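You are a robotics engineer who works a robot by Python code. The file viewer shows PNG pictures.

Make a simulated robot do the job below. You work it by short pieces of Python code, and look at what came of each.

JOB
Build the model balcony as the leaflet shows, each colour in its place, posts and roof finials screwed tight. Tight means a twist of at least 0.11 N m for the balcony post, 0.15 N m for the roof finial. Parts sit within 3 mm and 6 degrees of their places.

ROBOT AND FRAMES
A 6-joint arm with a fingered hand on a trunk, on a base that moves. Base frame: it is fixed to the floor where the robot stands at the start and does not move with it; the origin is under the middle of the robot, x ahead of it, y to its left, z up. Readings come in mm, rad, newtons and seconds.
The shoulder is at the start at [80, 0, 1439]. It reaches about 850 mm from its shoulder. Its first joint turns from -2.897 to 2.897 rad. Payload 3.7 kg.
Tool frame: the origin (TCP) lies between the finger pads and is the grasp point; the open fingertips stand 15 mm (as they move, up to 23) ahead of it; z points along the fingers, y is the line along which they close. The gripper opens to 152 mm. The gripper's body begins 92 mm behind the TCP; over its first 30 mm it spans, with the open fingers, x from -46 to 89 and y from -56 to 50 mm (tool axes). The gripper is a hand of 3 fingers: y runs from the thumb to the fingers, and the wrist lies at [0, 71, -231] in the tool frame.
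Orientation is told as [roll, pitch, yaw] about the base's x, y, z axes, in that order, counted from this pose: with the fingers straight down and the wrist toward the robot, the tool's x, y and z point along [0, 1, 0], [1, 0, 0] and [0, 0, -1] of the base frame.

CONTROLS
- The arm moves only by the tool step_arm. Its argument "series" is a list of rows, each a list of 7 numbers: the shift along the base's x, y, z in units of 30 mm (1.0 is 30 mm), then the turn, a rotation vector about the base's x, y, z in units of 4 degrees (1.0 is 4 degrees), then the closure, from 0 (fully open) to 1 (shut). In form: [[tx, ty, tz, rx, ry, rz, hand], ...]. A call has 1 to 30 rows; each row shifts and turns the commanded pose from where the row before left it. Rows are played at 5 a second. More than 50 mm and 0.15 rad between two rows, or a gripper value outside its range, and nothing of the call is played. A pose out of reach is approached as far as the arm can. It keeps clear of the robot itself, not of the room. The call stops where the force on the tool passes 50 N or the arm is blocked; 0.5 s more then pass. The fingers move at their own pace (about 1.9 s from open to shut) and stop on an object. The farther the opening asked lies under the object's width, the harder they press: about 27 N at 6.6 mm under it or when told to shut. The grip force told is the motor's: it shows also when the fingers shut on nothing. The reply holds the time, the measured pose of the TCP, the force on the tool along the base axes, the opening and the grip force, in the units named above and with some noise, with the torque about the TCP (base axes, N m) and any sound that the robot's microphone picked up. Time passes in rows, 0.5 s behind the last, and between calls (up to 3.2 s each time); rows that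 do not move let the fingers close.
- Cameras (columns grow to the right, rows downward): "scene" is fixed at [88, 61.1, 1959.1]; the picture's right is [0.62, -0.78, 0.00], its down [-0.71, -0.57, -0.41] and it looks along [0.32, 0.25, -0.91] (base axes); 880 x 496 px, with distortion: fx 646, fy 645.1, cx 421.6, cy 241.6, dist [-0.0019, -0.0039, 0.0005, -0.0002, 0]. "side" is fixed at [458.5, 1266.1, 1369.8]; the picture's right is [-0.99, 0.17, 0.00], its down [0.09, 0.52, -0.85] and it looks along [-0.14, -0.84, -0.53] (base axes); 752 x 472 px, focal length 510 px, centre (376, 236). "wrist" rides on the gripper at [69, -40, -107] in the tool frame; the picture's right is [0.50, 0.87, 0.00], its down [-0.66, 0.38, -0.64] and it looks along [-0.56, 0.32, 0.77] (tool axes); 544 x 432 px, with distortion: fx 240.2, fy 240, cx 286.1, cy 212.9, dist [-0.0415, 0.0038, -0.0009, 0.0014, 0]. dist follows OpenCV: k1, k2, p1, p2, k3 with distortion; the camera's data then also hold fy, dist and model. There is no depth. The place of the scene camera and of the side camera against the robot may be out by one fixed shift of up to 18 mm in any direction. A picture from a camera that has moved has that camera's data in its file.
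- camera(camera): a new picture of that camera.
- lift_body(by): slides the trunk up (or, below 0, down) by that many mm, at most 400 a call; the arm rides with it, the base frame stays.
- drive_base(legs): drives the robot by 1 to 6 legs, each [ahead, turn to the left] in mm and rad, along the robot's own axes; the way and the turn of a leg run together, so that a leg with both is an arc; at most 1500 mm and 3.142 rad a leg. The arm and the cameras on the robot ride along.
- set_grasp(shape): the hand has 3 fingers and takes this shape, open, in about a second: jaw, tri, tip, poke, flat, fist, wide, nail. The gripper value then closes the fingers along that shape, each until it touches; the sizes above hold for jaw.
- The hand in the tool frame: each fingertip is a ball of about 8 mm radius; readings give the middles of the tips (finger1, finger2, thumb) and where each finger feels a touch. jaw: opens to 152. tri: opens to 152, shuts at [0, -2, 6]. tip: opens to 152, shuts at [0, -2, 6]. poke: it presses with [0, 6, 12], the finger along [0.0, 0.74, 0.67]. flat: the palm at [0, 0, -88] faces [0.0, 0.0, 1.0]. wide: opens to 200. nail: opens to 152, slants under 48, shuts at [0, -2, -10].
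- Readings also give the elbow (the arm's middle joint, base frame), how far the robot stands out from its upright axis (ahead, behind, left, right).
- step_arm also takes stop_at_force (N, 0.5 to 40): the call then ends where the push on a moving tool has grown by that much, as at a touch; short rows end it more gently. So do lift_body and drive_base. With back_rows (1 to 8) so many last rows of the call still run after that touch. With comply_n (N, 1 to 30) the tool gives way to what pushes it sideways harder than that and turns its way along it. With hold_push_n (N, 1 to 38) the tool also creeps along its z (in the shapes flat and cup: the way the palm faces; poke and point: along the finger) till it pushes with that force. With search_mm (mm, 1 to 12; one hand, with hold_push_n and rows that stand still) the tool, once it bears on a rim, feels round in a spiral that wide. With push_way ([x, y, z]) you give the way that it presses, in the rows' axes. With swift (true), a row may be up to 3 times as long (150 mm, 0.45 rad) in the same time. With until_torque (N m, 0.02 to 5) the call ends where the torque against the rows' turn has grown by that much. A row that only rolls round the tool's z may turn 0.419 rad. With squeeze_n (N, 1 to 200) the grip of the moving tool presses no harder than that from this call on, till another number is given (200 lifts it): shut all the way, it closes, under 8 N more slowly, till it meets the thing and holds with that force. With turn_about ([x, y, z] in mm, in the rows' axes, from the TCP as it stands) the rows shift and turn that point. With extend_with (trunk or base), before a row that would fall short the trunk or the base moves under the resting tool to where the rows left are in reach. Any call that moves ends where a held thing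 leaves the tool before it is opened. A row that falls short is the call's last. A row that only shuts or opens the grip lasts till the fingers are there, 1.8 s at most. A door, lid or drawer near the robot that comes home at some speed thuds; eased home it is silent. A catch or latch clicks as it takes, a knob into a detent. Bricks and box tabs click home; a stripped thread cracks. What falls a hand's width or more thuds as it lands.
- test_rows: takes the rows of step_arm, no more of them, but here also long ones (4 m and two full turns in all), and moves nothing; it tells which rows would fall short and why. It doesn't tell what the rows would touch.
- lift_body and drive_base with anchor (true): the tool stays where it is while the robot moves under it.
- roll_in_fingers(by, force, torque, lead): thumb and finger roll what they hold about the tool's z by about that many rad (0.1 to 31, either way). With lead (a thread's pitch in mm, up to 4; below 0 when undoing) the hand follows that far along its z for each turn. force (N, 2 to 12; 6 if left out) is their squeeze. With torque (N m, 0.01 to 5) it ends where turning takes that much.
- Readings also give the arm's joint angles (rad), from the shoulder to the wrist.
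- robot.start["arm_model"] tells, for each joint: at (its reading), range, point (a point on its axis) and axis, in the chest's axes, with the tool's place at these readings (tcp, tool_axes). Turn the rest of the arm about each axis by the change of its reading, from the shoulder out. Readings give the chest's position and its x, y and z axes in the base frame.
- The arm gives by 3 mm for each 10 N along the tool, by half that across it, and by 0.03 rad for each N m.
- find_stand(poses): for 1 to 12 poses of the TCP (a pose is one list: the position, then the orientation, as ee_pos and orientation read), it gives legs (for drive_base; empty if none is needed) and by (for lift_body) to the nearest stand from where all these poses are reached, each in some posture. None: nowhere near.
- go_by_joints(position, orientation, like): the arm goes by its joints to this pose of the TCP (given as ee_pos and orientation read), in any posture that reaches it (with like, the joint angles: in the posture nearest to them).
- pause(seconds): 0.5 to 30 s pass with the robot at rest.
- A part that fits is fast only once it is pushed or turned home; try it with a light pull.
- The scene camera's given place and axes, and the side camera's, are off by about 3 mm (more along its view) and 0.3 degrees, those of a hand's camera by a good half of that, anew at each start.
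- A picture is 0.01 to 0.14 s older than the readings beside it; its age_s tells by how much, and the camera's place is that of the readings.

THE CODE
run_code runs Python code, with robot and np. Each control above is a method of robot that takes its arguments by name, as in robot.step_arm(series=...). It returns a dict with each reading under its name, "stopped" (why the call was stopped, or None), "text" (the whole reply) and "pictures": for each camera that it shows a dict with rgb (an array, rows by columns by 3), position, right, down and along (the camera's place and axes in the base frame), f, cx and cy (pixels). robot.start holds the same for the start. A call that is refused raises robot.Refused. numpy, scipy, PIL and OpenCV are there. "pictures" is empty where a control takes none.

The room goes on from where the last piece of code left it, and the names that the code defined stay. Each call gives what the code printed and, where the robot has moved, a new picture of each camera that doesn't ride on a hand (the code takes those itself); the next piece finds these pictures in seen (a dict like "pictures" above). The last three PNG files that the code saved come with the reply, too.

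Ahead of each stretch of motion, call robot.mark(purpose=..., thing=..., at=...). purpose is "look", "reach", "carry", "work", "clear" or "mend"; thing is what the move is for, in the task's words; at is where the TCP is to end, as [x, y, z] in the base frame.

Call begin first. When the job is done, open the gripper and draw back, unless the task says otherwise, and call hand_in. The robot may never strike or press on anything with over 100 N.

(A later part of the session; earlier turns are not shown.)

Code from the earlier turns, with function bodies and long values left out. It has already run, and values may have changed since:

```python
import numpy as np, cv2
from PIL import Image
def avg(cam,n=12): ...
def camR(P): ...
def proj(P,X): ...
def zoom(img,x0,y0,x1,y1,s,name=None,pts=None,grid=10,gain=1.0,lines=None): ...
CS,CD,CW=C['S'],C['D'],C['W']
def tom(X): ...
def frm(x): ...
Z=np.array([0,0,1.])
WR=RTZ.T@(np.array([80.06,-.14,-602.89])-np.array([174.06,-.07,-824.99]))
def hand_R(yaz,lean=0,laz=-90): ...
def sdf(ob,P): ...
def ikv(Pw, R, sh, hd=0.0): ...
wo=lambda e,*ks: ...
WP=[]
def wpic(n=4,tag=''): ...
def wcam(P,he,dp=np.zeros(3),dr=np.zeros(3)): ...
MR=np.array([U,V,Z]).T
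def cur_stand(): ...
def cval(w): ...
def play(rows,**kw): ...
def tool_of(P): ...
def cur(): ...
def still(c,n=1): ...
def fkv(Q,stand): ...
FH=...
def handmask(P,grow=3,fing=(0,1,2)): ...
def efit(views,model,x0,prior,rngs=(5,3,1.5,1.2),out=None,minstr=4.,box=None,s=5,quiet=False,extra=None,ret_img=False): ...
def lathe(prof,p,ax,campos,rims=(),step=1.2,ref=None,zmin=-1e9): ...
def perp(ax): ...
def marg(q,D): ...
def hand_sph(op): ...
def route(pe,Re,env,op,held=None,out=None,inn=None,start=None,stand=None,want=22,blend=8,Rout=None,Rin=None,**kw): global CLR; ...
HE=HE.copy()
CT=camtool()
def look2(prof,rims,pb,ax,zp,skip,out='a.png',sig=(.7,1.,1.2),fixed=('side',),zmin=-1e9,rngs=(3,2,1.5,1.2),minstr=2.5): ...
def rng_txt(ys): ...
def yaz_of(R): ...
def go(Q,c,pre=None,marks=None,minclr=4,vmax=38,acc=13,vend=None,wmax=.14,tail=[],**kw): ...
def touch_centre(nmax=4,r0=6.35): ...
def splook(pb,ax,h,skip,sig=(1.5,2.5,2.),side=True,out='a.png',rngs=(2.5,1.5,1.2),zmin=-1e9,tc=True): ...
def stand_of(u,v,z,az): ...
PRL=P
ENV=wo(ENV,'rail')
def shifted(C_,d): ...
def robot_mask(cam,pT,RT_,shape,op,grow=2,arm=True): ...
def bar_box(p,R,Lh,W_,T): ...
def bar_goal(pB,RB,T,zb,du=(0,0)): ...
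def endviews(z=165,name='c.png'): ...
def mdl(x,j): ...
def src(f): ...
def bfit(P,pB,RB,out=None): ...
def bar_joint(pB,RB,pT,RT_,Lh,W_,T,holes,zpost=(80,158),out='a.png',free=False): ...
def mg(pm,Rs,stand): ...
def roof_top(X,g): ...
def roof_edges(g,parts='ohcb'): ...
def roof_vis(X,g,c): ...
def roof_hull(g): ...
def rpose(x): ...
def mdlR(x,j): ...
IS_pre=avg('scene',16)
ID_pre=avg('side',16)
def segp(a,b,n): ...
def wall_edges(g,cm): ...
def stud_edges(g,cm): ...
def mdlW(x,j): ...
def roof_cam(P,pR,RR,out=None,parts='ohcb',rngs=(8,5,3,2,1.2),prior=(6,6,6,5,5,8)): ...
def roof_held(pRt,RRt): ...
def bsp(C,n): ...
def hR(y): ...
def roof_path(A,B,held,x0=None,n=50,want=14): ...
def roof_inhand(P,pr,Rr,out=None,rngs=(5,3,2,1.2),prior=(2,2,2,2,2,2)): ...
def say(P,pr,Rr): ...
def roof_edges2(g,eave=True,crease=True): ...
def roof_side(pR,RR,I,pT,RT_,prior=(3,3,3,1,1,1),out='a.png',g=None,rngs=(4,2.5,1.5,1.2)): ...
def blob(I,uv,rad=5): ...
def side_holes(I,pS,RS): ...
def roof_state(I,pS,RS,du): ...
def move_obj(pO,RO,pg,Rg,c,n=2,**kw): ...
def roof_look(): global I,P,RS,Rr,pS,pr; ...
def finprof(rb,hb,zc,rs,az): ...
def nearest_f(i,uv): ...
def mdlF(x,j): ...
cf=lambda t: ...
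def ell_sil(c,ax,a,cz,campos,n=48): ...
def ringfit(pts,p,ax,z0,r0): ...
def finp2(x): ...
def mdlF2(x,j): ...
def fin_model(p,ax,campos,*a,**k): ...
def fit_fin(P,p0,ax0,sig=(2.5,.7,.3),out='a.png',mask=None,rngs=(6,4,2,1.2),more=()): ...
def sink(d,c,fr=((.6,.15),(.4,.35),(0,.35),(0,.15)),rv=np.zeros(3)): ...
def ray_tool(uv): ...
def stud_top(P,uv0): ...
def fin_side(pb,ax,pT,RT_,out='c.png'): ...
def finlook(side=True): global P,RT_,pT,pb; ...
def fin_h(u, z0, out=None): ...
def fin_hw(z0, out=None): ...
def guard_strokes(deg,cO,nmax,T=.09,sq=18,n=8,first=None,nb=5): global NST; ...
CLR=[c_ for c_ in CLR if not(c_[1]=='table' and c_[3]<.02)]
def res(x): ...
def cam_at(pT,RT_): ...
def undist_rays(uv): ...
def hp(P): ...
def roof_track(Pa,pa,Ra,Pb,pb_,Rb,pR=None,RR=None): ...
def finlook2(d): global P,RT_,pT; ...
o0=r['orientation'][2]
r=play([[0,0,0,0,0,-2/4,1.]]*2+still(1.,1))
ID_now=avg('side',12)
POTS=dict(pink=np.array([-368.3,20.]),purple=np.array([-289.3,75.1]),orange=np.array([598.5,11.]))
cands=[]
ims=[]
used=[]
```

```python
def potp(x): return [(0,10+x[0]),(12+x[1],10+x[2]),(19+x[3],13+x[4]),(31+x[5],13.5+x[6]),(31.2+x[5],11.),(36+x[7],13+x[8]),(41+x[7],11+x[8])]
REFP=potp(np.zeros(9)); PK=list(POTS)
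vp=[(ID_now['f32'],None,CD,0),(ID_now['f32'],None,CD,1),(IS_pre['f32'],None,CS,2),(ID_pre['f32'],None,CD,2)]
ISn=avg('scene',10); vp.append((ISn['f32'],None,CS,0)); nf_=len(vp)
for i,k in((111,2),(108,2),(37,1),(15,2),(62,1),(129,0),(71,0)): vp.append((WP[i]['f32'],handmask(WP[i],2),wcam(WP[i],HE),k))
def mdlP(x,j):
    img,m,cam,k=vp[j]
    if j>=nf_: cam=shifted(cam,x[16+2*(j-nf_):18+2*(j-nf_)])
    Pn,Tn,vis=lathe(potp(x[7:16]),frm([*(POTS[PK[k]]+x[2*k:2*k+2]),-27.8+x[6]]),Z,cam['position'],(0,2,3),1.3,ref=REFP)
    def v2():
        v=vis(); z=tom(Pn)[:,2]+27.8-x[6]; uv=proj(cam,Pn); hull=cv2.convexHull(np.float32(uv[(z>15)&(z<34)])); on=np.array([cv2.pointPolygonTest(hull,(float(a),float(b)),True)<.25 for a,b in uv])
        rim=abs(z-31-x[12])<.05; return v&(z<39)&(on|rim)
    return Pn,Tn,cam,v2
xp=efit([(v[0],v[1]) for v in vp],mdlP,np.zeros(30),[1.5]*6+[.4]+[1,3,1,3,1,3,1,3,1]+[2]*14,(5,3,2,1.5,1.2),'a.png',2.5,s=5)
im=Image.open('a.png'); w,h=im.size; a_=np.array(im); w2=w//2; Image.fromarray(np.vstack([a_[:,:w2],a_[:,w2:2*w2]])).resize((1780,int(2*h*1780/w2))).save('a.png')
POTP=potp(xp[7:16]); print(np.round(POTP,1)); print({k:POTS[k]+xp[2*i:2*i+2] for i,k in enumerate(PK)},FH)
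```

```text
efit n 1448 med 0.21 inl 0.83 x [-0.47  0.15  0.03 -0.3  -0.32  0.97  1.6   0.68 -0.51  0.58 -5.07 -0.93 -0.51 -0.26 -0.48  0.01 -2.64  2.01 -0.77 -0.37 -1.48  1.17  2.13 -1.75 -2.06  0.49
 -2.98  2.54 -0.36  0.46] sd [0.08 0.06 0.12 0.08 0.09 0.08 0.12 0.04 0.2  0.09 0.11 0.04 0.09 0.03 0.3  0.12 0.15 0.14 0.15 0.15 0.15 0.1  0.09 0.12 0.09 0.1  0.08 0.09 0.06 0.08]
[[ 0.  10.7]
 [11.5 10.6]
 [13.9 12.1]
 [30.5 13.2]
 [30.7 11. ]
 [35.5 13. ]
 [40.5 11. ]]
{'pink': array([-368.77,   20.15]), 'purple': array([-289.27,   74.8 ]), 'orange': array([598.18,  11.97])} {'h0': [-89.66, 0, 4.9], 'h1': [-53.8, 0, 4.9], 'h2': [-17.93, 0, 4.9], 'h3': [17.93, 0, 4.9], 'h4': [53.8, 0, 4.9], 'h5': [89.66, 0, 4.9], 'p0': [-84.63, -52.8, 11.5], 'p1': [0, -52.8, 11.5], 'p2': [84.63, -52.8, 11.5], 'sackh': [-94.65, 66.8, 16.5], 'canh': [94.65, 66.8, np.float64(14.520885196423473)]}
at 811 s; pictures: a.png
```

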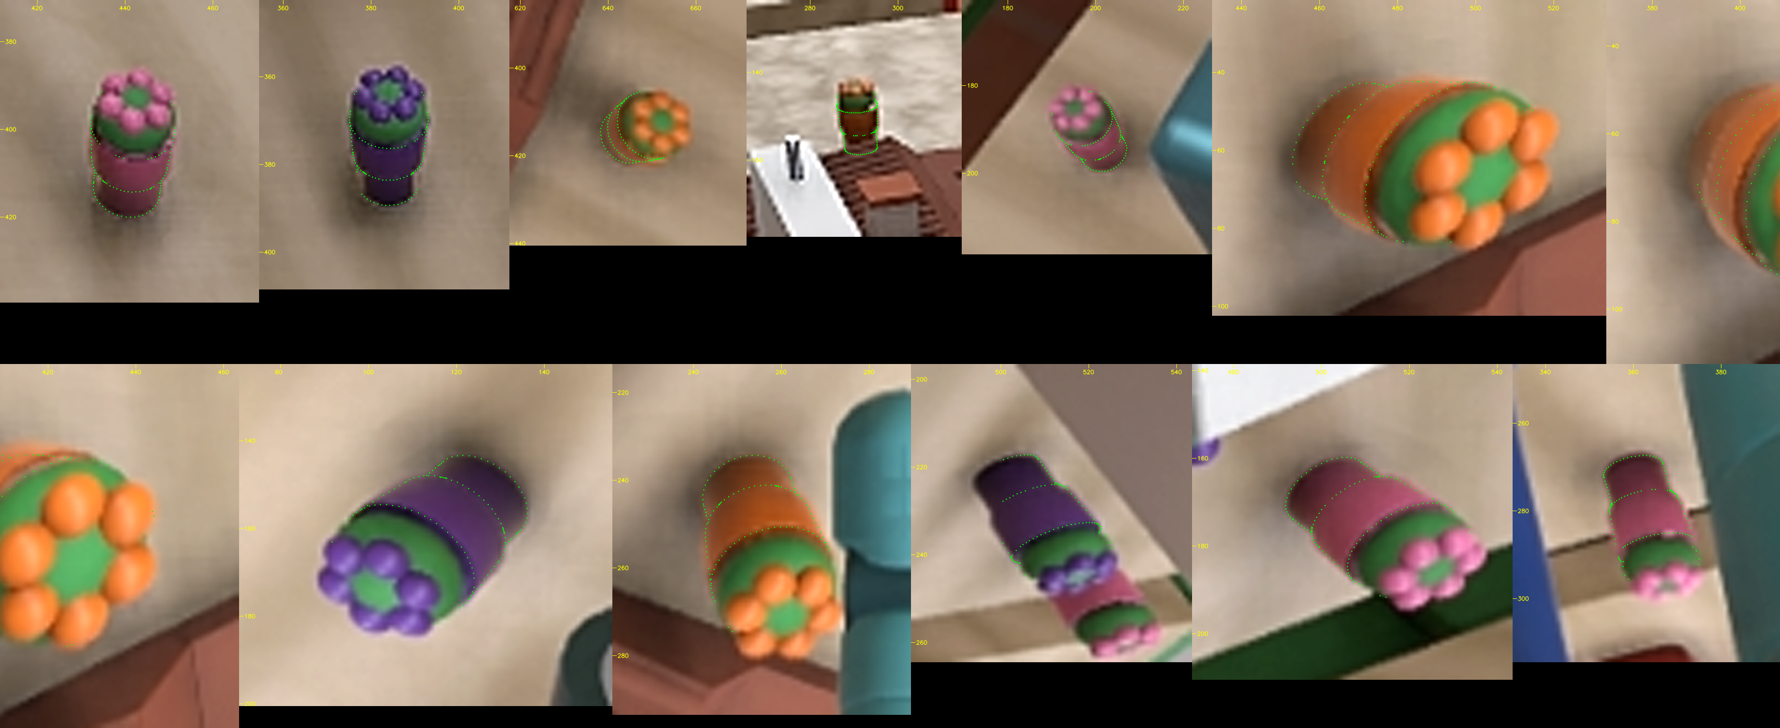

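```python
for i,k in enumerate(PK): POTS[k]=POTS[k]+xp[2*i:2*i+2]; ENV[k]=('c',tuple(POTS[k]),13.5,-28,21)
POTP=[(0,9.6),(1.5,10.7),(13,10.6),(15.5,12.1),(32.1,13.2),(32.3,11.),(37.1,13.),(42.1,11.)]
HOLE=dict(pink=np.array([-84.63,-52.8]),purple=np.array([0,-52.8]),orange=np.array([84.63,-52.8]))
ENV['Roof']=('b',(0.9,61.7,176.5),(165,87.3,5.3),0)
def hand_clear(pm,R,op,env):
    S_,T_=hand_sph(op); X=tom(frm(pm)+S_[:,:3]@R.T); o=[]
    for k,ob in env.items():
        d=sdf(ob,X)-S_[:,3]; i=d.argmin(); o.append((round(float(d[i]),1),k,T_[i]))
    return sorted(o)
envP={k:v for k,v in ENV.items() if k in('Roof','Roof3','Beam','Rail','floor','PL','PR','PLc','PRc') or k.startswith('Sp')}
print(ENV['Rail'],ENV['Sp0'],ENV['floor'])
for lean in(0,6,10,14,18,24):
    row=[]
    for y in(-180,-165,-150,-135,-120,-105,-90):
        R=hand_R(y,lean,-90); c=[]
        for zz,op in((-12+28,35),(2+28,27)):
            pm=np.r_[HOLE['purple'],zz]-6*(MR.T@R[:,2]); c.append(hand_clear(pm,R,op,wo(envP,'floor'))[0])
        c=min(c); row.append('%5.1f %-4s %-4s'%(c[0],c[1][:4],c[2][:4]))
    R=hand_R(-150,lean,-90); print(lean,' | '.join(row),'floor',hand_clear(np.r_[HOLE['purple'],16]-6*(MR.T@R[:,2]),R,35,{'floor':ENV['floor']})[0][0])
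S_,T_=hand_sph(27); print([(t,S_[i].round().tolist()) for i,t in enumerate(T_) if t not in('fing',)])
```

```text
('b', (0, 0, 64.8), (151.5, 13, 6), 0) ('c', (-89.66, 0), 6.8, 0, 58) ('b', (0, 33.4, -13), (159, 113, 13), 0)
0 -18.0 Rail fing | -13.0 Roof palm | -11.8 Roof palm | -10.8 Roof palm | -18.0 Rail fing | -18.0 Rail fing | -18.0 Rail fing floor 6.3
6 -13.4 Rail fing |  -5.4 Rail fing |   2.3 Roof palm |  -5.4 Rail fing | -13.4 Rail fing | -14.3 Rail fing | -14.5 Rail fing floor 3.6
10  -9.4 Rail fing |  -1.6 Rail fing |   9.4 Rail fing |  -1.6 Rail fing |  -9.4 Rail fing | -11.1 Rail fing | -12.8 Rail fing floor 1.9
14  -4.7 Rail fing |   2.5 Rail fing |  13.1 Rail fing |   2.5 Rail fing |  -4.7 Rail fing |  -7.5 Rail fing |  -9.2 Rail fing floor 0.1
18   0.0 Rail fing |   6.7 Rail fing |  17.0 Rail fing |   6.7 Rail fing |   0.0 Rail fing |  -3.8 Rail fing |  -5.4 Rail fing floor -1.6
24   6.3 Rail fing |  12.0 Rail fing |  19.6 Rail fing |  12.0 Rail fing |   6.3 Rail fing |   2.3 Rail fing |   0.9 Rail fing floor -4.1
[('palm', [32.0, 18.0, -107.0, 19.0]), ('palm', [-32.0, 18.0, -107.0, 19.0]), ('palm', [-0.0, -37.0, -107.0, 19.0]), ('palm', [30.0, 0.0, -106.0, 17.0]), ('palm', [26.0, 15.0, -106.0, 17.0]), ('palm', [15.0, 26.0, -106.0, 17.0]), ('palm', [0.0, 30.0, -106.0, 17.0]), ('palm', [-15.0, 26.0, -106.0, 17.0]), ('palm', [-26.0, 15.0, -106.0, 17.0]), ('palm', [-30.0, 0.0, -106.0, 17.0]), ('palm', [-26.0, -15.0, -106.0, 17.0]), ('palm', [-15.0, -26.0, -106.0, 17.0]), ('palm', [-0.0, -30.0, -106.0, 17.0]), ('palm', [15.0, -26.0, -106.0, 17.0]), ('palm', [26.0, -15.0, -106.0, 17.0]), ('palm', [0.0, 0.0, -105.0, 17.0]), ('palm', [0.0, 5.0, -130.0, 42.0]), ('wr', [0.0, 15.0, -160.0, 38.0]), ('wr', [0.0, 40.0, -192.0, 46.0]), ('wr', [0.0, 71.0, -231.0, 60.0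]), ('cam', [76.0, -44.0, -117.0, 19.0]), ('cam', [55.0, -32.0, -120.0, 12.0])]
at 811 s; pictures: none, as the robot has not moved
```

```python
LP=16.; ZP=29.
ysP=np.arange(-180,180,5.); RPk=np.array([hand_R(y,LP,y+60) for y in ysP]); RPl=np.array([hand_R(-150,10,-90)])
envK=wo(ENV,'table')
okP={k:np.array([hand_clear(np.r_[POTS[k],-27.8+ZP]-6*(MR.T@R[:,2]),R,42,wo(envK,k))[0][0]>15 for R in RPk]) for k in PK}
print({k:rng_txt(ysP[okP[k]].astype(int)[::1]) if False else (int(okP[k].sum())) for k in PK})
def mg2(pm,Rs,s):
    p=frm(pm)-6*Rs[:,:,2]; q,el,D=ikv(p+Rs@WR,Rs,*s); w=p+Rs@WR; m=np.where(q[:,5]<0,marg(q,D),-9)
    X=tom(np.concatenate([el+(w-el)*t for t in(0,.33,.66)])); cl=np.min([sdf(ENV[k],X) for k in('Roof','Roof2','Chim','table','FinL','FinR')],0).reshape(3,-1).min(0)-60
    return np.minimum(m,(cl-5)/100)
def evalS(u,v,z,az):
    s=stand_of(u,v,z,az); o={}
    for k in PK:
        m=np.where(okP[k],np.minimum(mg2(np.r_[POTS[k],-27.8+ZP],RPk,s),mg2(np.r_[POTS[k],-27.8+ZP+40],RPk,s)),-9); o[k]=(m.max(),ysP[m.argmax()])
        o[k+'_h']=(min(mg2(np.r_[HOLE[k],zz],RPl,s)[0] for zz in(17,48)),-150)
    return o
for az in(95,150):
    print('heading',az)
    for v in(-230,-260,-290,-320):
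        row=[]
        for u in range(60,270,30):
            c=[(min(x[0] for x in evalS(u,v,z,az).values()),z) for z in range(400,690,20)]; m,z=max(c); row.append('%3d: %5.2f@%d'%(u,m,z))
        print(v,'  '.join(row))
```

```text
{'pink': 65, 'purple': 41, 'orange': 72}
heading 95
-230  60: -0.38@440   90: -0.28@680  120: -0.12@660  150: -0.07@620  180: -0.12@600  210: -0.19@580  240: -0.25@540
-260  60: -0.24@480   90: -0.19@520  120: -0.07@620  150: -0.05@600  180: -0.11@580  210: -0.18@560  240: -0.22@520
-290  60: -0.11@520   90: -0.06@540  120:  0.01@580  150: -0.05@580  180: -0.11@560  210: -0.17@520  240: -0.22@500
-320  60: -0.01@520   90:  0.02@560  120:  0.02@560  150: -0.05@540  180: -0.10@520  210: -0.15@500  240: -0.22@460
heading 150
-230  60: -0.26@640   90: -0.28@680  120: -0.21@680  150: -0.15@640  180: -0.12@600  210: -0.19@580  240: -0.25@540
-260  60: -0.10@540   90: -0.14@540  120: -0.10@640  150: -0.05@600  180: -0.11@580  210: -0.18@560  240: -0.22@520
-290  60: -0.02@540   90: -0.01@560  120:  0.01@580  150: -0.05@580  180: -0.11@560  210: -0.17@520  240: -0.22@500
-320  60: -0.01@520   90:  0.01@560  120:  0.02@560  150: -0.05@540  180: -0.10@520  210: -0.15@500  240: -0.22@460
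at 811 s; pictures: none, as the robot has not moved
```

```python
def line(u,v,z,az):
    o=evalS(u,v,z,az); print((u,v,z,az),'  '.join('%s %5.2f(%4d)/%5.2f'%(k,o[k][0],o[k][1],o[k+'_h'][0]) for k in PK))
line(230,-85,684,95)
for (u,v,az) in((241,-205,95),(246,-264,95),(250,-320,95),(150,-290,150),(60,-290,170),(0,-290,170),(-50,-280,174),(-50,-330,174),(-100,-263,174)):
    for z in(684,640,600,560): line(u,v,z,az)
```

```text
(230, -85, 684, 95) pink -0.52( -45)/-0.01  purple -0.44( -95)/-0.11  orange  0.42( 155)/-0.14
(241, -205, 684, 95) pink -0.72( -50)/ 0.06  purple -0.62( -95)/ 0.10  orange  0.30( 175)/ 0.14
(241, -205, 640, 95) pink -0.53( -50)/ 0.00  purple -0.43( -95)/-0.04  orange  0.53( 170)/ 0.02
(241, -205, 600, 95) pink -0.37( -50)/-0.12  purple -0.27( -95)/-0.15  orange  0.69( 160)/-0.09
(241, -205, 560, 95) pink -0.22( -50)/-0.23  purple -0.11( -95)/-0.25  orange  0.70( 155)/-0.20
(246, -264, 684, 95) pink -0.86( -55)/-0.03  purple -0.76( -95)/ 0.22  orange  0.19(-170)/ 0.28
(246, -264, 640, 95) pink -0.68( -55)/ 0.12  purple -0.57( -95)/ 0.09  orange  0.43(-175)/ 0.16
(246, -264, 600, 95) pink -0.52( -55)/-0.00  purple -0.41( -95)/-0.02  orange  0.63(-180)/ 0.05
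(246, -264, 560, 95) pink -0.38( -55)/-0.11  purple -0.27( -95)/-0.12  orange  0.80( 175)/-0.05
(250, -320, 684, 95) pink -1.01( -55)/-0.15  purple -0.91( -95)/ 0.19  orange  0.06(-165)/ 0.39
(250, -320, 640, 95) pink -0.83( -55)/ 0.05  purple -0.73( -95)/ 0.20  orange  0.29(-165)/ 0.27
(250, -320, 600, 95) pink -0.68( -55)/ 0.12  purple -0.58( -95)/ 0.09  orange  0.48(-165)/ 0.16
(250, -320, 560, 95) pink -0.54( -55)/ 0.00  purple -0.43( -95)/-0.01  orange  0.66(-175)/ 0.06
(150, -290, 684, 150) pink -0.49( -60)/ 0.28  purple -0.41( -95)/ 0.35  orange -0.20(-175)/ 0.19
(150, -290, 640, 150) pink -0.30( -60)/ 0.15  purple -0.21( -95)/ 0.23  orange -0.03( 165)/ 0.14
(150, -290, 600, 150) pink -0.13( -60)/ 0.04  purple -0.03( -95)/ 0.13  orange  0.08( 155)/ 0.14
(150, -290, 560, 150) pink  0.03( -60)/-0.06  purple  0.13( -95)/ 0.02  orange  0.12( 145)/ 0.14
(60, -290, 684, 170) pink -0.15( -65)/ 0.36  purple -0.08( -95)/ 0.24  orange -0.56(-180)/ 0.28
(60, -290, 640, 170) pink  0.07( -65)/ 0.24  purple  0.14( -95)/ 0.20  orange -0.36(-180)/ 0.25
(60, -290, 600, 170) pink  0.26( -65)/ 0.13  purple  0.27(-105)/ 0.20  orange -0.20( 175)/ 0.25
(60, -290, 560, 170) pink  0.42( -75)/ 0.03  purple  0.33(-120)/ 0.20  orange -0.12( 155)/ 0.25
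(0, -290, 684, 170) pink  0.06( -70)/ 0.30  purple  0.10( -95)/ 0.23  orange -0.82(-180)/ 0.43
(0, -290, 640, 170) pink  0.28( -70)/ 0.26  purple  0.33( -95)/ 0.20  orange -0.64(-180)/ 0.41
(0, -290, 600, 170) pink  0.48( -70)/ 0.26  purple  0.42(-115)/ 0.19  orange -0.48(-180)/ 0.40
(0, -290, 560, 170) pink  0.64( -85)/ 0.16  purple  0.47(-130)/ 0.19  orange -0.33(-180)/ 0.31
(-50, -280, 684, 174) pink  0.23( -75)/ 0.19  purple  0.26( -95)/ 0.38  orange -1.03( 175)/ 0.45
(-50, -280, 640, 174) pink  0.46( -80)/ 0.16  purple  0.45(-105)/ 0.37  orange -0.86( 175)/ 0.42
(-50, -280, 600, 174) pink  0.66( -85)/ 0.15  purple  0.54(-125)/ 0.36  orange -0.71( 175)/ 0.41
(-50, -280, 560, 174) pink  0.78( -95)/ 0.15  purple  0.49(-125)/ 0.28  orange -0.57( 175)/ 0.32
(-50, -330, 684, 174) pink  0.09( -75)/ 0.39  purple  0.10( -95)/ 0.44  orange -1.15(-180)/ 0.55
(-50, -330, 640, 174) pink  0.32( -75)/ 0.36  purple  0.33( -95)/ 0.44  orange -0.98(-180)/ 0.56
(-50, -330, 600, 174) pink  0.52( -80)/ 0.36  purple  0.48(-110)/ 0.43  orange -0.83(-180)/ 0.55
(-50, -330, 560, 174) pink  0.70( -85)/ 0.35  purple  0.58(-125)/ 0.39  orange -0.70(-180)/ 0.42
(-100, -263, 684, 174) pink  0.39( -85)/ 0.20  purple  0.40(-100)/ 0.37  orange -1.24( 175)/ 0.32
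(-100, -263, 640, 174) pink  0.61( -95)/ 0.17  purple  0.58(-120)/ 0.34  orange -1.07( 175)/ 0.28
(-100, -263, 600, 174) pink  0.69(-110)/ 0.16  purple  0.61(-130)/ 0.33  orange -0.93( 175)/ 0.25
(-100, -263, 560, 174) pink  0.65(-105)/ 0.16  purple  0.54(-125)/ 0.26  orange -0.80( 175)/ 0.23
at 811 s; pictures: none, as the robot has not moved
```

```python
st=cur_stand(); p0,R0=cur(); OFF=MR@np.array([-1.,-.5,.3])
def potpose(uv,z,R): return frm(np.r_[uv,z])-6*R[:,2]
RO=hand_R(155,LP,215); pO=potpose(POTS['orange'],-27.8+ZP,RO); pH=pO+Z*42-OFF
Q=route(pH,RO,ENV,40,out=Z*26,inn=-Z*15,want=25,vias=[[[150,130,255],[290,120,235],[450,75,160],[580,18,80]]])
pp,RR_,_,_=fkv(Q,st); print([tom(pp[i]).round().tolist()+[round(yaz_of(RR_[i]))] for i in range(0,len(Q),len(Q)//9)])
CLR=[c_ for c_ in CLR if c_[3]>.03]
r=go(Q,lambda t:cval(34) if t<.1 else cval(43),pre=(('clear','roof finial',p0+Z*26),still(cval(34),2)),marks=('reach','orange pot',pO),minclr=8)
P=wpic(6,'over orange'); zoom(P['rgb'],0,0,544,432,2,'b.png',grid=50)
```

```text
cost 207
  clear: [(-1.4, 'Roof2', 'fing', 0.0), (2.7, 'FinR', 'fing', 0.01), (9.1, 'orange', 'fing', 1.0), (14.3, 'Roof', 'fing', 0.0), (18.4, 'wsR', 'fing', 0.0), (25.7, 'wall', 'fing', 0.0)]
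  q min [-0.67 -0.31  1.44 -0.69 -1.93 -2.33] max [ 1.31 -0.05  2.46 -0.55 -0.72 -1.92] margin 0.07
  length 596 top 256
[[118.0, 134.0, 212.0, -116], [149.0, 136.0, 256.0, -127], [214.0, 134.0, 246.0, -138], [276.0, 123.0, 226.0, -148], [335.0, 108.0, 201.0, -159], [392.0, 92.0, 171.0, -169], [450.0, 77.0, 143.0, -178], [509.0, 57.0, 121.0, 173], [566.0, 31.0, 99.0, 163], [598.0, 11.0, 55.0, 154]]
19 rows: every row is in reach
t 813.2 m [117.86 134.97 210.53] F [-0.7, -0.3, -0.2] T [0.02, 0.03, 0.0] w 35.2 g 0.1 stop None
    ['mean force: [0.61, 0.56, 0.47]', "joints allow a turn about the tool's z of: [0.349, -0.698]"]
t 817.7 m [597.11  12.11  46.83] F [0.3, -0.1, 0.4] T [-0.02, 0.01, 0.0] w 44.8 g 0.0 stop None
    ["joints allow a turn about the tool's z of: [5.411, -0.349]"]
at 818 s; pictures: scene, side, b.png
```

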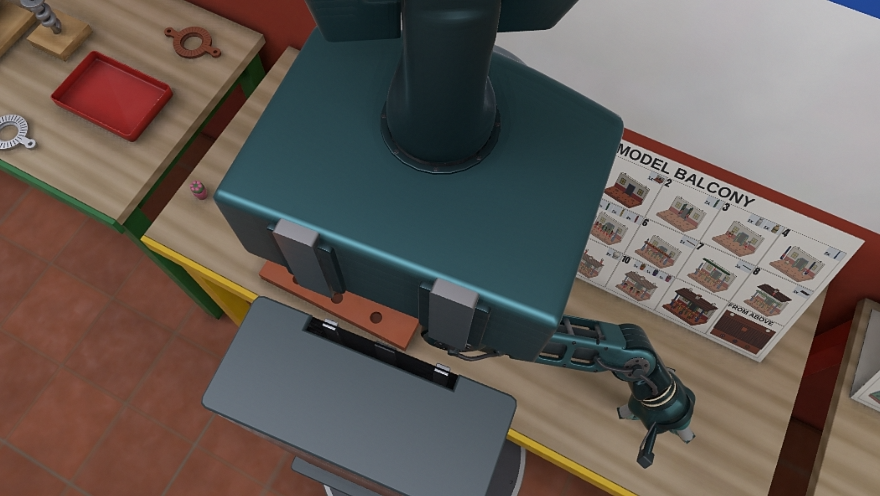

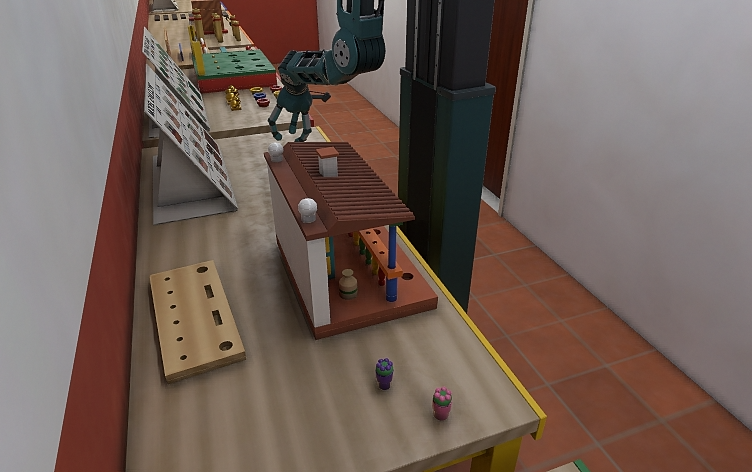

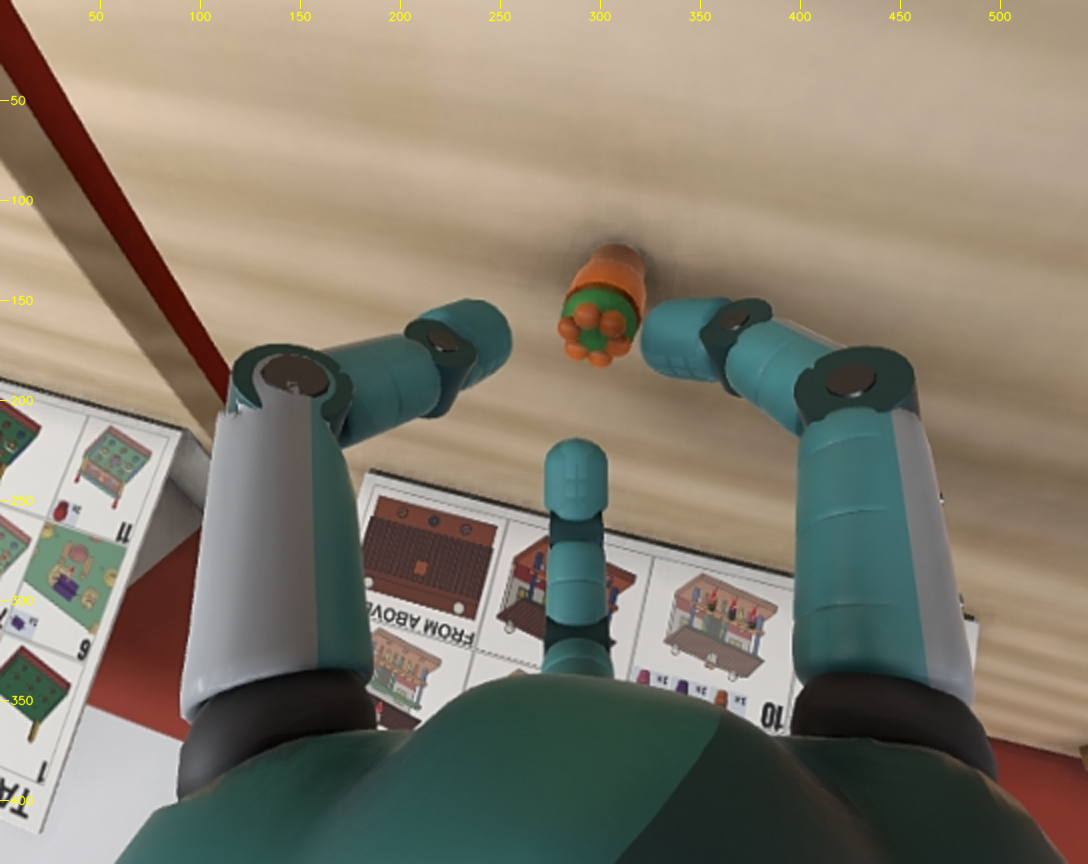

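```python
def pot_vis(p,ax,campos,step=1.):
    Pn,Tn,vis=lathe(POTP,p,ax,campos,(1,3,4),step); v=vis(); d=Pn-campos; u=(p+ax*20-campos); u/=np.linalg.norm(u); e1,e2=perp(u); uv=np.c_[d@e1,d@e2]/(d@u)[:,None]*240; z=(Pn-p)@ax
    hull=cv2.convexHull(np.float32(uv[(z>15)&(z<34)])); on=np.array([cv2.pointPolygonTest(hull,(float(a),float(b)),True)<.25 for a,b in uv]); rim=abs(z-32.1)<.05
    near=((Pn-p-np.outer(z,ax))@(campos-p))>-.15*13*np.linalg.norm(campos-p)
    return v&(z<39)&(z>1.4)&(on|rim)&(near|(z<30))
def fit_pot(P,p0,ax0,sig=(2.5,.7,.3),out='a.png',rngs=(6,4,2,1.2),more=(),piv=28.,extra=None):
    a,b=perp(ax0); pv=p0+ax0*piv
    def pose(x):
        ax=ax0+np.radians(x[3])*a+np.radians(x[4])*b; ax/=np.linalg.norm(ax); return pv+x[0]*a+x[1]*b+x[2]*ax0-ax*piv,ax
    views=[(P['f32'],handmask(P,2,(0,2)))]+[(m_[0],m_[2]) for m_ in more]; cams=[CT]+[m_[1] for m_ in more]
    def model(x,j):
        p,ax=pose(x); Pn,Tn,vis=lathe(POTP,p,ax,cams[j]['position'],(1,3,4),1.); return Pn,Tn,cams[j],lambda:pot_vis(p,ax,cams[j]['position'])
    return pose(efit(views,model,np.zeros(5),[sig[0],sig[0],sig[1],sig[2],sig[2]],rngs,out,2.5,extra=(lambda x:extra(*pose(x))) if extra else None))
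def see_pot(k):
    p0,R0=tool_of(P); pp_,ap=fit_pot(P,R0.T@(frm(np.r_[POTS[k],-27.8])-p0-OFF),R0.T@Z,sig=(2.5,.3,.1),rngs=(7,5,3,1.5,1.2)); print('pot',tom(p0+R0@pp_),'hand',tom(p0))
    return R0@pp_+Z*ZP-6*R0[:,2]
d=see_pot('orange'); print(MR.T@d)
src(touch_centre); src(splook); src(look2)
```

```text
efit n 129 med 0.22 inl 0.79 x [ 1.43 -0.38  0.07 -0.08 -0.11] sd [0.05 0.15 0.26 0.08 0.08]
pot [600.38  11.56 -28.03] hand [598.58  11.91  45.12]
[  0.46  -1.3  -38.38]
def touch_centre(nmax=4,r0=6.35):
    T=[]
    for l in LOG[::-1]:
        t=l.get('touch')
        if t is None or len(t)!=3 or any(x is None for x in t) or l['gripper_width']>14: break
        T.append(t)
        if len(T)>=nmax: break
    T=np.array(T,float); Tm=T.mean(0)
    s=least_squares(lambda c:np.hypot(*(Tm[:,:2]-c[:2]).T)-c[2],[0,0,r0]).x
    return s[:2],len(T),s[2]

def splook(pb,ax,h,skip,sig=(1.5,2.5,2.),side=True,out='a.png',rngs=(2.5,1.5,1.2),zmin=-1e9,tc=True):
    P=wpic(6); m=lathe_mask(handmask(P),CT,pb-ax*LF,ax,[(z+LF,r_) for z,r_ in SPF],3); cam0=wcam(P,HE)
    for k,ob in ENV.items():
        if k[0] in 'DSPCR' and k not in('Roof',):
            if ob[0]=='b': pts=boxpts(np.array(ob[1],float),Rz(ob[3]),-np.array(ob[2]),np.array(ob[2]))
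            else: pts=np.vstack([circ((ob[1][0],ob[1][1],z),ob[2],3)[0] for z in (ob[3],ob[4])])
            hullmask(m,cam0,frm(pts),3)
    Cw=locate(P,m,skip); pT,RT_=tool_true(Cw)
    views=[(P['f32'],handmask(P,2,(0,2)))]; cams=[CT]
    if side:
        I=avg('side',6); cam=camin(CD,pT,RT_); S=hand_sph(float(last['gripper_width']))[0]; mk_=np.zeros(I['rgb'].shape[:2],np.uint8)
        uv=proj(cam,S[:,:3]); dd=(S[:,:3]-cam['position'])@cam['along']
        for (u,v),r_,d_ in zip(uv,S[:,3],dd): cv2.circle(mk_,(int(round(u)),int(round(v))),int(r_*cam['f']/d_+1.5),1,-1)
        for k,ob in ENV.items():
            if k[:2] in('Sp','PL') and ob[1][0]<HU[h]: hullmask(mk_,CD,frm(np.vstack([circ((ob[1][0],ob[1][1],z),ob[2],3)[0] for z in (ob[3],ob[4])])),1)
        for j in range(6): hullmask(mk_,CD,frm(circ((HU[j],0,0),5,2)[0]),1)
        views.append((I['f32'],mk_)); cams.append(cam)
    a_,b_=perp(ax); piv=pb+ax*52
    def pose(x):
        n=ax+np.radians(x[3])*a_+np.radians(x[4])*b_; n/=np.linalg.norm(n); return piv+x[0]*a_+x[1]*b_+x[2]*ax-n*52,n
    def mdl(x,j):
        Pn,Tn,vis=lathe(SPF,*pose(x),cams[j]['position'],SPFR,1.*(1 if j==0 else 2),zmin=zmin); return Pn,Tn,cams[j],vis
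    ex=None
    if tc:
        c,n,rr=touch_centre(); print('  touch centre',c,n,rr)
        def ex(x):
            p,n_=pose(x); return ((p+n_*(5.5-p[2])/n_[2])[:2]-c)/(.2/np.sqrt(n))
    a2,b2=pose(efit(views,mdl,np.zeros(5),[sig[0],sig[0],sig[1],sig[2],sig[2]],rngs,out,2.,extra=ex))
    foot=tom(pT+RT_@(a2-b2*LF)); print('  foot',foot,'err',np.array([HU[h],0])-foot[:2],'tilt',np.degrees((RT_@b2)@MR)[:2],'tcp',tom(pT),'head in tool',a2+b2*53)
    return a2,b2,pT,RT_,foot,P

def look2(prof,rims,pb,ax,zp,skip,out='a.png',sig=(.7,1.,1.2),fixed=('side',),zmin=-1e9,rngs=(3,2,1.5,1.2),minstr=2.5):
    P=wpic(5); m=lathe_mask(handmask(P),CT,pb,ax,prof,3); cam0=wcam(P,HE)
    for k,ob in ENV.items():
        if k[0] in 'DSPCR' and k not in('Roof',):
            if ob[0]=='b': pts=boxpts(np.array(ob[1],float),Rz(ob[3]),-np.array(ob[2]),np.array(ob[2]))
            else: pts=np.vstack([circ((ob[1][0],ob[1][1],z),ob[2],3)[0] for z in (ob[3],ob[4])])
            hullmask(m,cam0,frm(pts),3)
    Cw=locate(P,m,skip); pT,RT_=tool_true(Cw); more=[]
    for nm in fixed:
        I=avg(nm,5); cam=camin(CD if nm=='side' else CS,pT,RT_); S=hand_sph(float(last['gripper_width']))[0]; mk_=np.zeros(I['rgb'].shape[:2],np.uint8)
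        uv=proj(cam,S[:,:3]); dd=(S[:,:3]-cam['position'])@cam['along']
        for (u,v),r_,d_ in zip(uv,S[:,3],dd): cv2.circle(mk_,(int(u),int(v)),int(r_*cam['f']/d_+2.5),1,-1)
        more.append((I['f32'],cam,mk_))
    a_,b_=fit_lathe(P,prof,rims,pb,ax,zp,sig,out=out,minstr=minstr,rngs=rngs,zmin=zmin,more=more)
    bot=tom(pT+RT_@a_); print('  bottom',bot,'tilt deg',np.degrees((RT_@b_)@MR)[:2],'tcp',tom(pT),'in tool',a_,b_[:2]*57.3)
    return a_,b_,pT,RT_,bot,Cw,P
at 818 s; pictures: a.png
```

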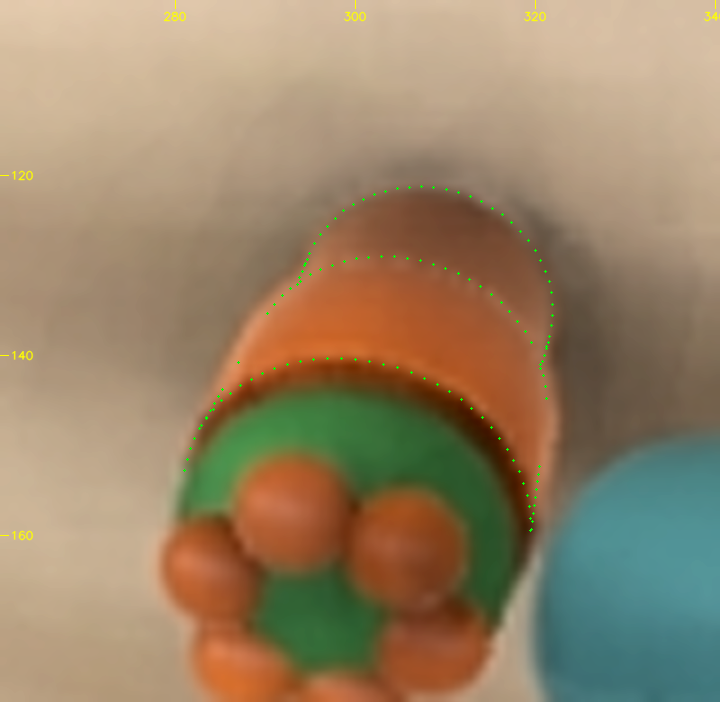

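```python
def potp2(x): return [(0,9.6+x[0]),(1.5+x[9],10.7+x[0]),(13+x[1],10.6+x[2]),(15.5+x[3],12.1+x[4]),(27+x[10],13.7+x[11]),(32.1+x[5],13.2+x[6]),(32.3+x[5],11.),(37.1+x[7],13.+x[8]),(42.1+x[7],11.+x[8])]
REFP2=potp2(np.zeros(12)); cw=wcam(P,HE); vp2=vp+[(P['f32'],handmask(P,2),cw,2)]
p0,R0=tool_of(P); pp_=R0.T@(d+6*R0[:,2]-Z*ZP); sh0=proj(CT,pp_+R0.T@Z*20)[0]-proj(cw,frm([*POTS['orange'],-7.8]))[0]
def mdlP2(x,j):
    img,m,cam,k=vp2[j]
    if j>=nf_: cam=shifted(cam,x[19+2*(j-nf_):21+2*(j-nf_)])
    Pn,Tn,vis=lathe(potp2(x[7:19]),frm([*(POTS[PK[k]]+x[2*k:2*k+2]),-27.8+x[6]]),Z,cam['position'],(1,3,4,5),1.3 if j<12 else .7,ref=REFP2)
    def v2():
        v=vis(); z=tom(Pn)[:,2]+27.8-x[6]; uv=proj(cam,Pn); hull=cv2.convexHull(np.float32(uv[(z>15.3+x[10])&(z<34)])); on=np.array([cv2.pointPolygonTest(hull,(float(a),float(b)),True)<.2 for a,b in uv])
        rim=abs(z-32.1-x[12])<.05; low=abs(z-15.5-x[10])<.05; ha=cv2.convexHull(np.float32(uv[z<34])); sil=np.array([cv2.pointPolygonTest(ha,(float(a),float(b)),True)<1. for a,b in uv]); return v&(z<39)&(z>1.2+x[16])&(on|rim)&(~low|sil)
    return Pn,Tn,cam,v2
x0=np.zeros(35); x0[19:33]=xp[16:30]; x0[33:35]=sh0
xp2=efit([(v[0],v[1]) for v in vp2],mdlP2,x0,[.7]*6+[.2]+[.7,2,.7,2,1,2,1,3,1,.7,3,1]+[1.5]*16,(3,2,1.5,1.2),'a.png',2.5,s=5)
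im=np.array(Image.open('a.png')); Image.fromarray(im[:,-1750:]).save('a.png'); print(np.round(potp2(xp2[7:19]),1))
zoom(P['rgb'],270,112,332,190,12,'b.png',gain=1.3)
```

```text
efit n 1450 med 0.19 inl 0.84 x [-0.21  0.18 -0.15 -0.05  0.07 -0.08  0.08 -0.03  0.95  0.03  1.14  0.41  0.21  0.06  0.17  0.03  0.46  4.37 -0.48 -3.1   2.32 -0.91 -0.45 -1.21  0.83  1.82
 -1.96 -2.11  0.34 -2.98  2.26 -0.33  0.18 -2.75 -1.39] sd [0.09 0.06 0.15 0.09 0.08 0.08 0.19 0.03 0.73 0.1  0.26 0.04 0.21 0.03 0.36 0.12 0.22 0.45 0.04 0.16 0.12 0.16 0.14 0.18 0.1  0.09 0.12 0.1  0.11 0.09 0.1
 0.06 0.09 0.12 0.13]
[[ 0.   9.6]
 [ 2.  10.7]
 [13.9 10.6]
 [16.6 12.5]
 [31.4 13.2]
 [32.3 13.3]
 [32.5 11. ]
 [37.3 13. ]
 [42.3 11. ]]
at 818 s; pictures: a.png, b.png
```

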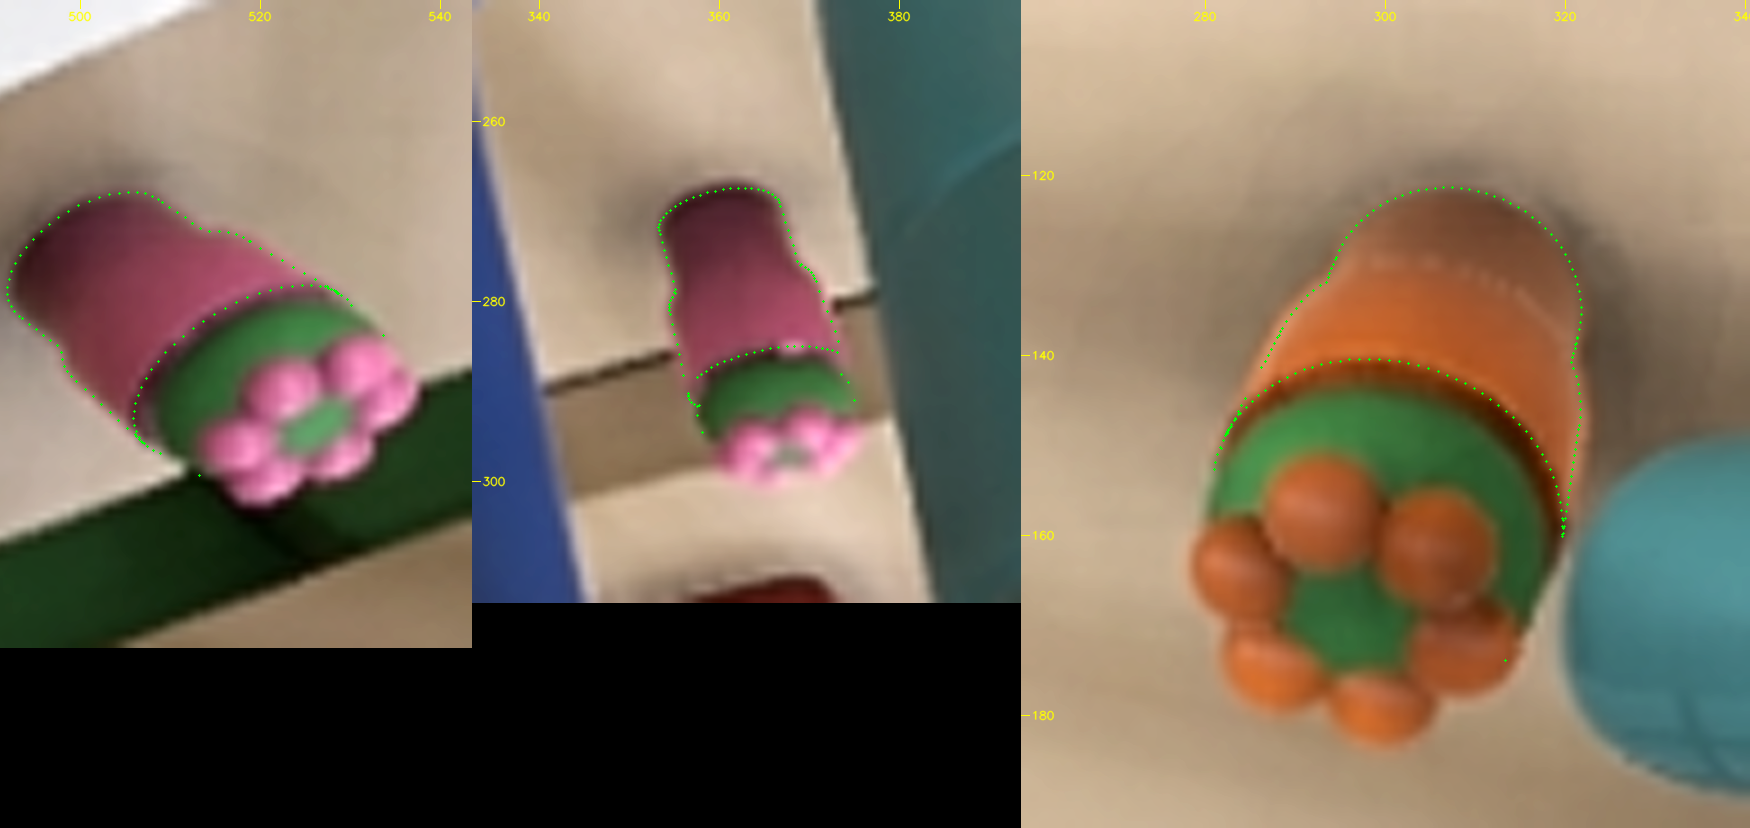

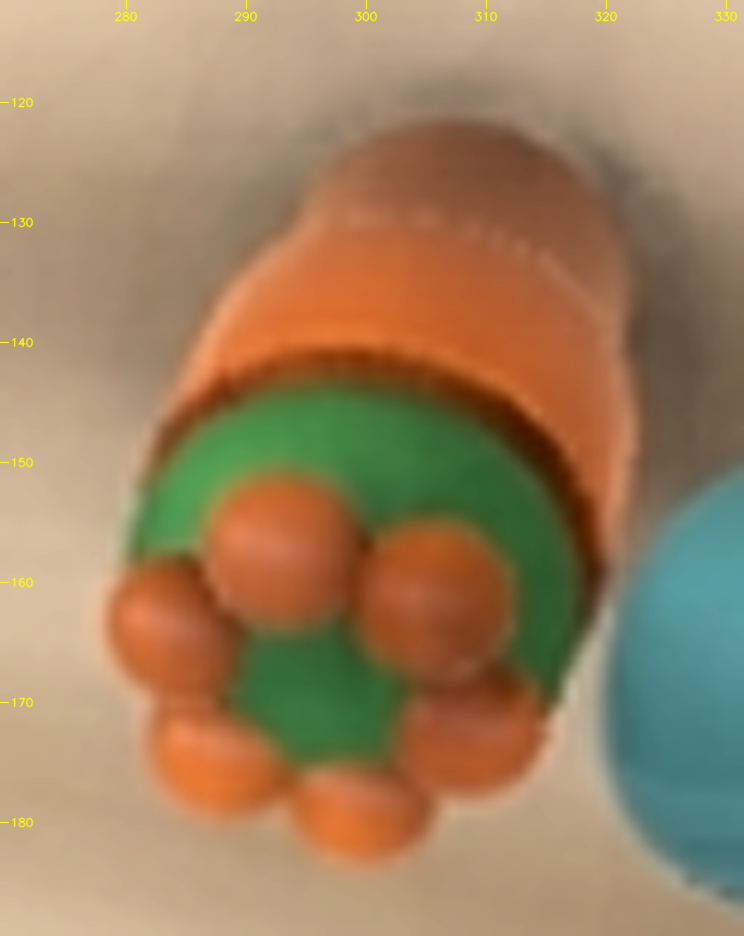

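```python
POTP=[(0,9.8),(1.5,10.7),(13.5,10.6),(19.5,13.2),(32.2,13.25),(32.4,11.),(37.2,13.),(42.2,11.)]; ZP=28.3
def pot_vis(p,ax,campos,step=1.):
    Pn,Tn,vis=lathe(POTP,p,ax,campos,(1,3,4),step); v=vis(); d=Pn-campos; u=(p+ax*20-campos); u/=np.linalg.norm(u); e1,e2=perp(u); uv=np.c_[d@e1,d@e2]/(d@u)[:,None]*240; z=(Pn-p)@ax
    hull=cv2.convexHull(np.float32(uv[(z>19)&(z<34)])); on=np.array([cv2.pointPolygonTest(hull,(float(a),float(b)),True)<.25 for a,b in uv]); rim=abs(z-32.2)<.05
    near=((Pn-p-np.outer(z,ax))@(campos-p))>-.15*13*np.linalg.norm(campos-p)
    ha=cv2.convexHull(np.float32(uv[z<34])); sil=np.array([cv2.pointPolygonTest(ha,(float(a),float(b)),True)<1. for a,b in uv])
    return v&(z<39)&(z>1.4)&(on|rim)&(near|(z<30))&(sil|(abs(z-19.5)>.05))
d=see_pot('orange'); print(MR.T@d)
def grip_pot(d):
    global P,pp_,ap
    r=play(sink(d,cval(43))+still(1.,3),squeeze_n=8); print(r['fingertips'])
    P=wpic(4); p0,R0=tool_of(P); a0=R0.T@Z; best=None
    a1=a0*.6+np.array([0,0,-1.])*.4; a1/=np.linalg.norm(a1)
    pp_,ap=fit_pot(P,np.array([0,0,6.])-a1*ZP,a1,sig=(1,1.5,5),rngs=(5,3,2,1.2)); print('in tool',pp_,ap,'tilt to tool %.1f'%np.degrees(np.arccos(-ap[2])),'to vertical %.1f'%np.degrees(np.arccos(ap@a0)),'at tips',pp_+ap*(6-pp_[2])/ap[2])
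grip_pot(d)
```

```text
efit n 127 med 0.18 inl 0.93 x [ 1.42 -0.58  0.35 -0.09 -0.12] sd [0.04 0.14 0.25 0.08 0.08]
pot [600.3   11.4  -27.75] hand [598.58  11.91  45.12]
[  0.37  -1.47 -38.8 ]
t 820.7 m [598.25  10.15   9.53] F [0.0, -0.5, 0.0] T [-0.01, -0.03, -0.01] w 25.8 g 5.7 stop None
    ['mean force: [0.12, -0.1, -0.12]', 'touch: [[10.6, 7.1, 7.5], [-13.4, 8.8, 5.0], [-1.1, -13.0, 5.4]]', "joints allow a turn about the tool's z of: [5.411, -0.349]"]
[[16.6, 9.3, 6.0], [-19.1, 10.8, 4.2], [-0.5, -19.3, 5.3]]
  efit n 68 med 0.10 inl 0.97 x [ 0.48  0.58 -0.35  1.55  3.68] sd [0.14 0.28 0.43 0.2  0.18]
in tool [ 5.36  2.58 33.99] [-0.21 -0.11 -0.97] tilt to tool 13.6 to vertical 2.5 at tips [-0.64 -0.51  6.  ]
at 821 s; pictures: scene, side, a.png
```

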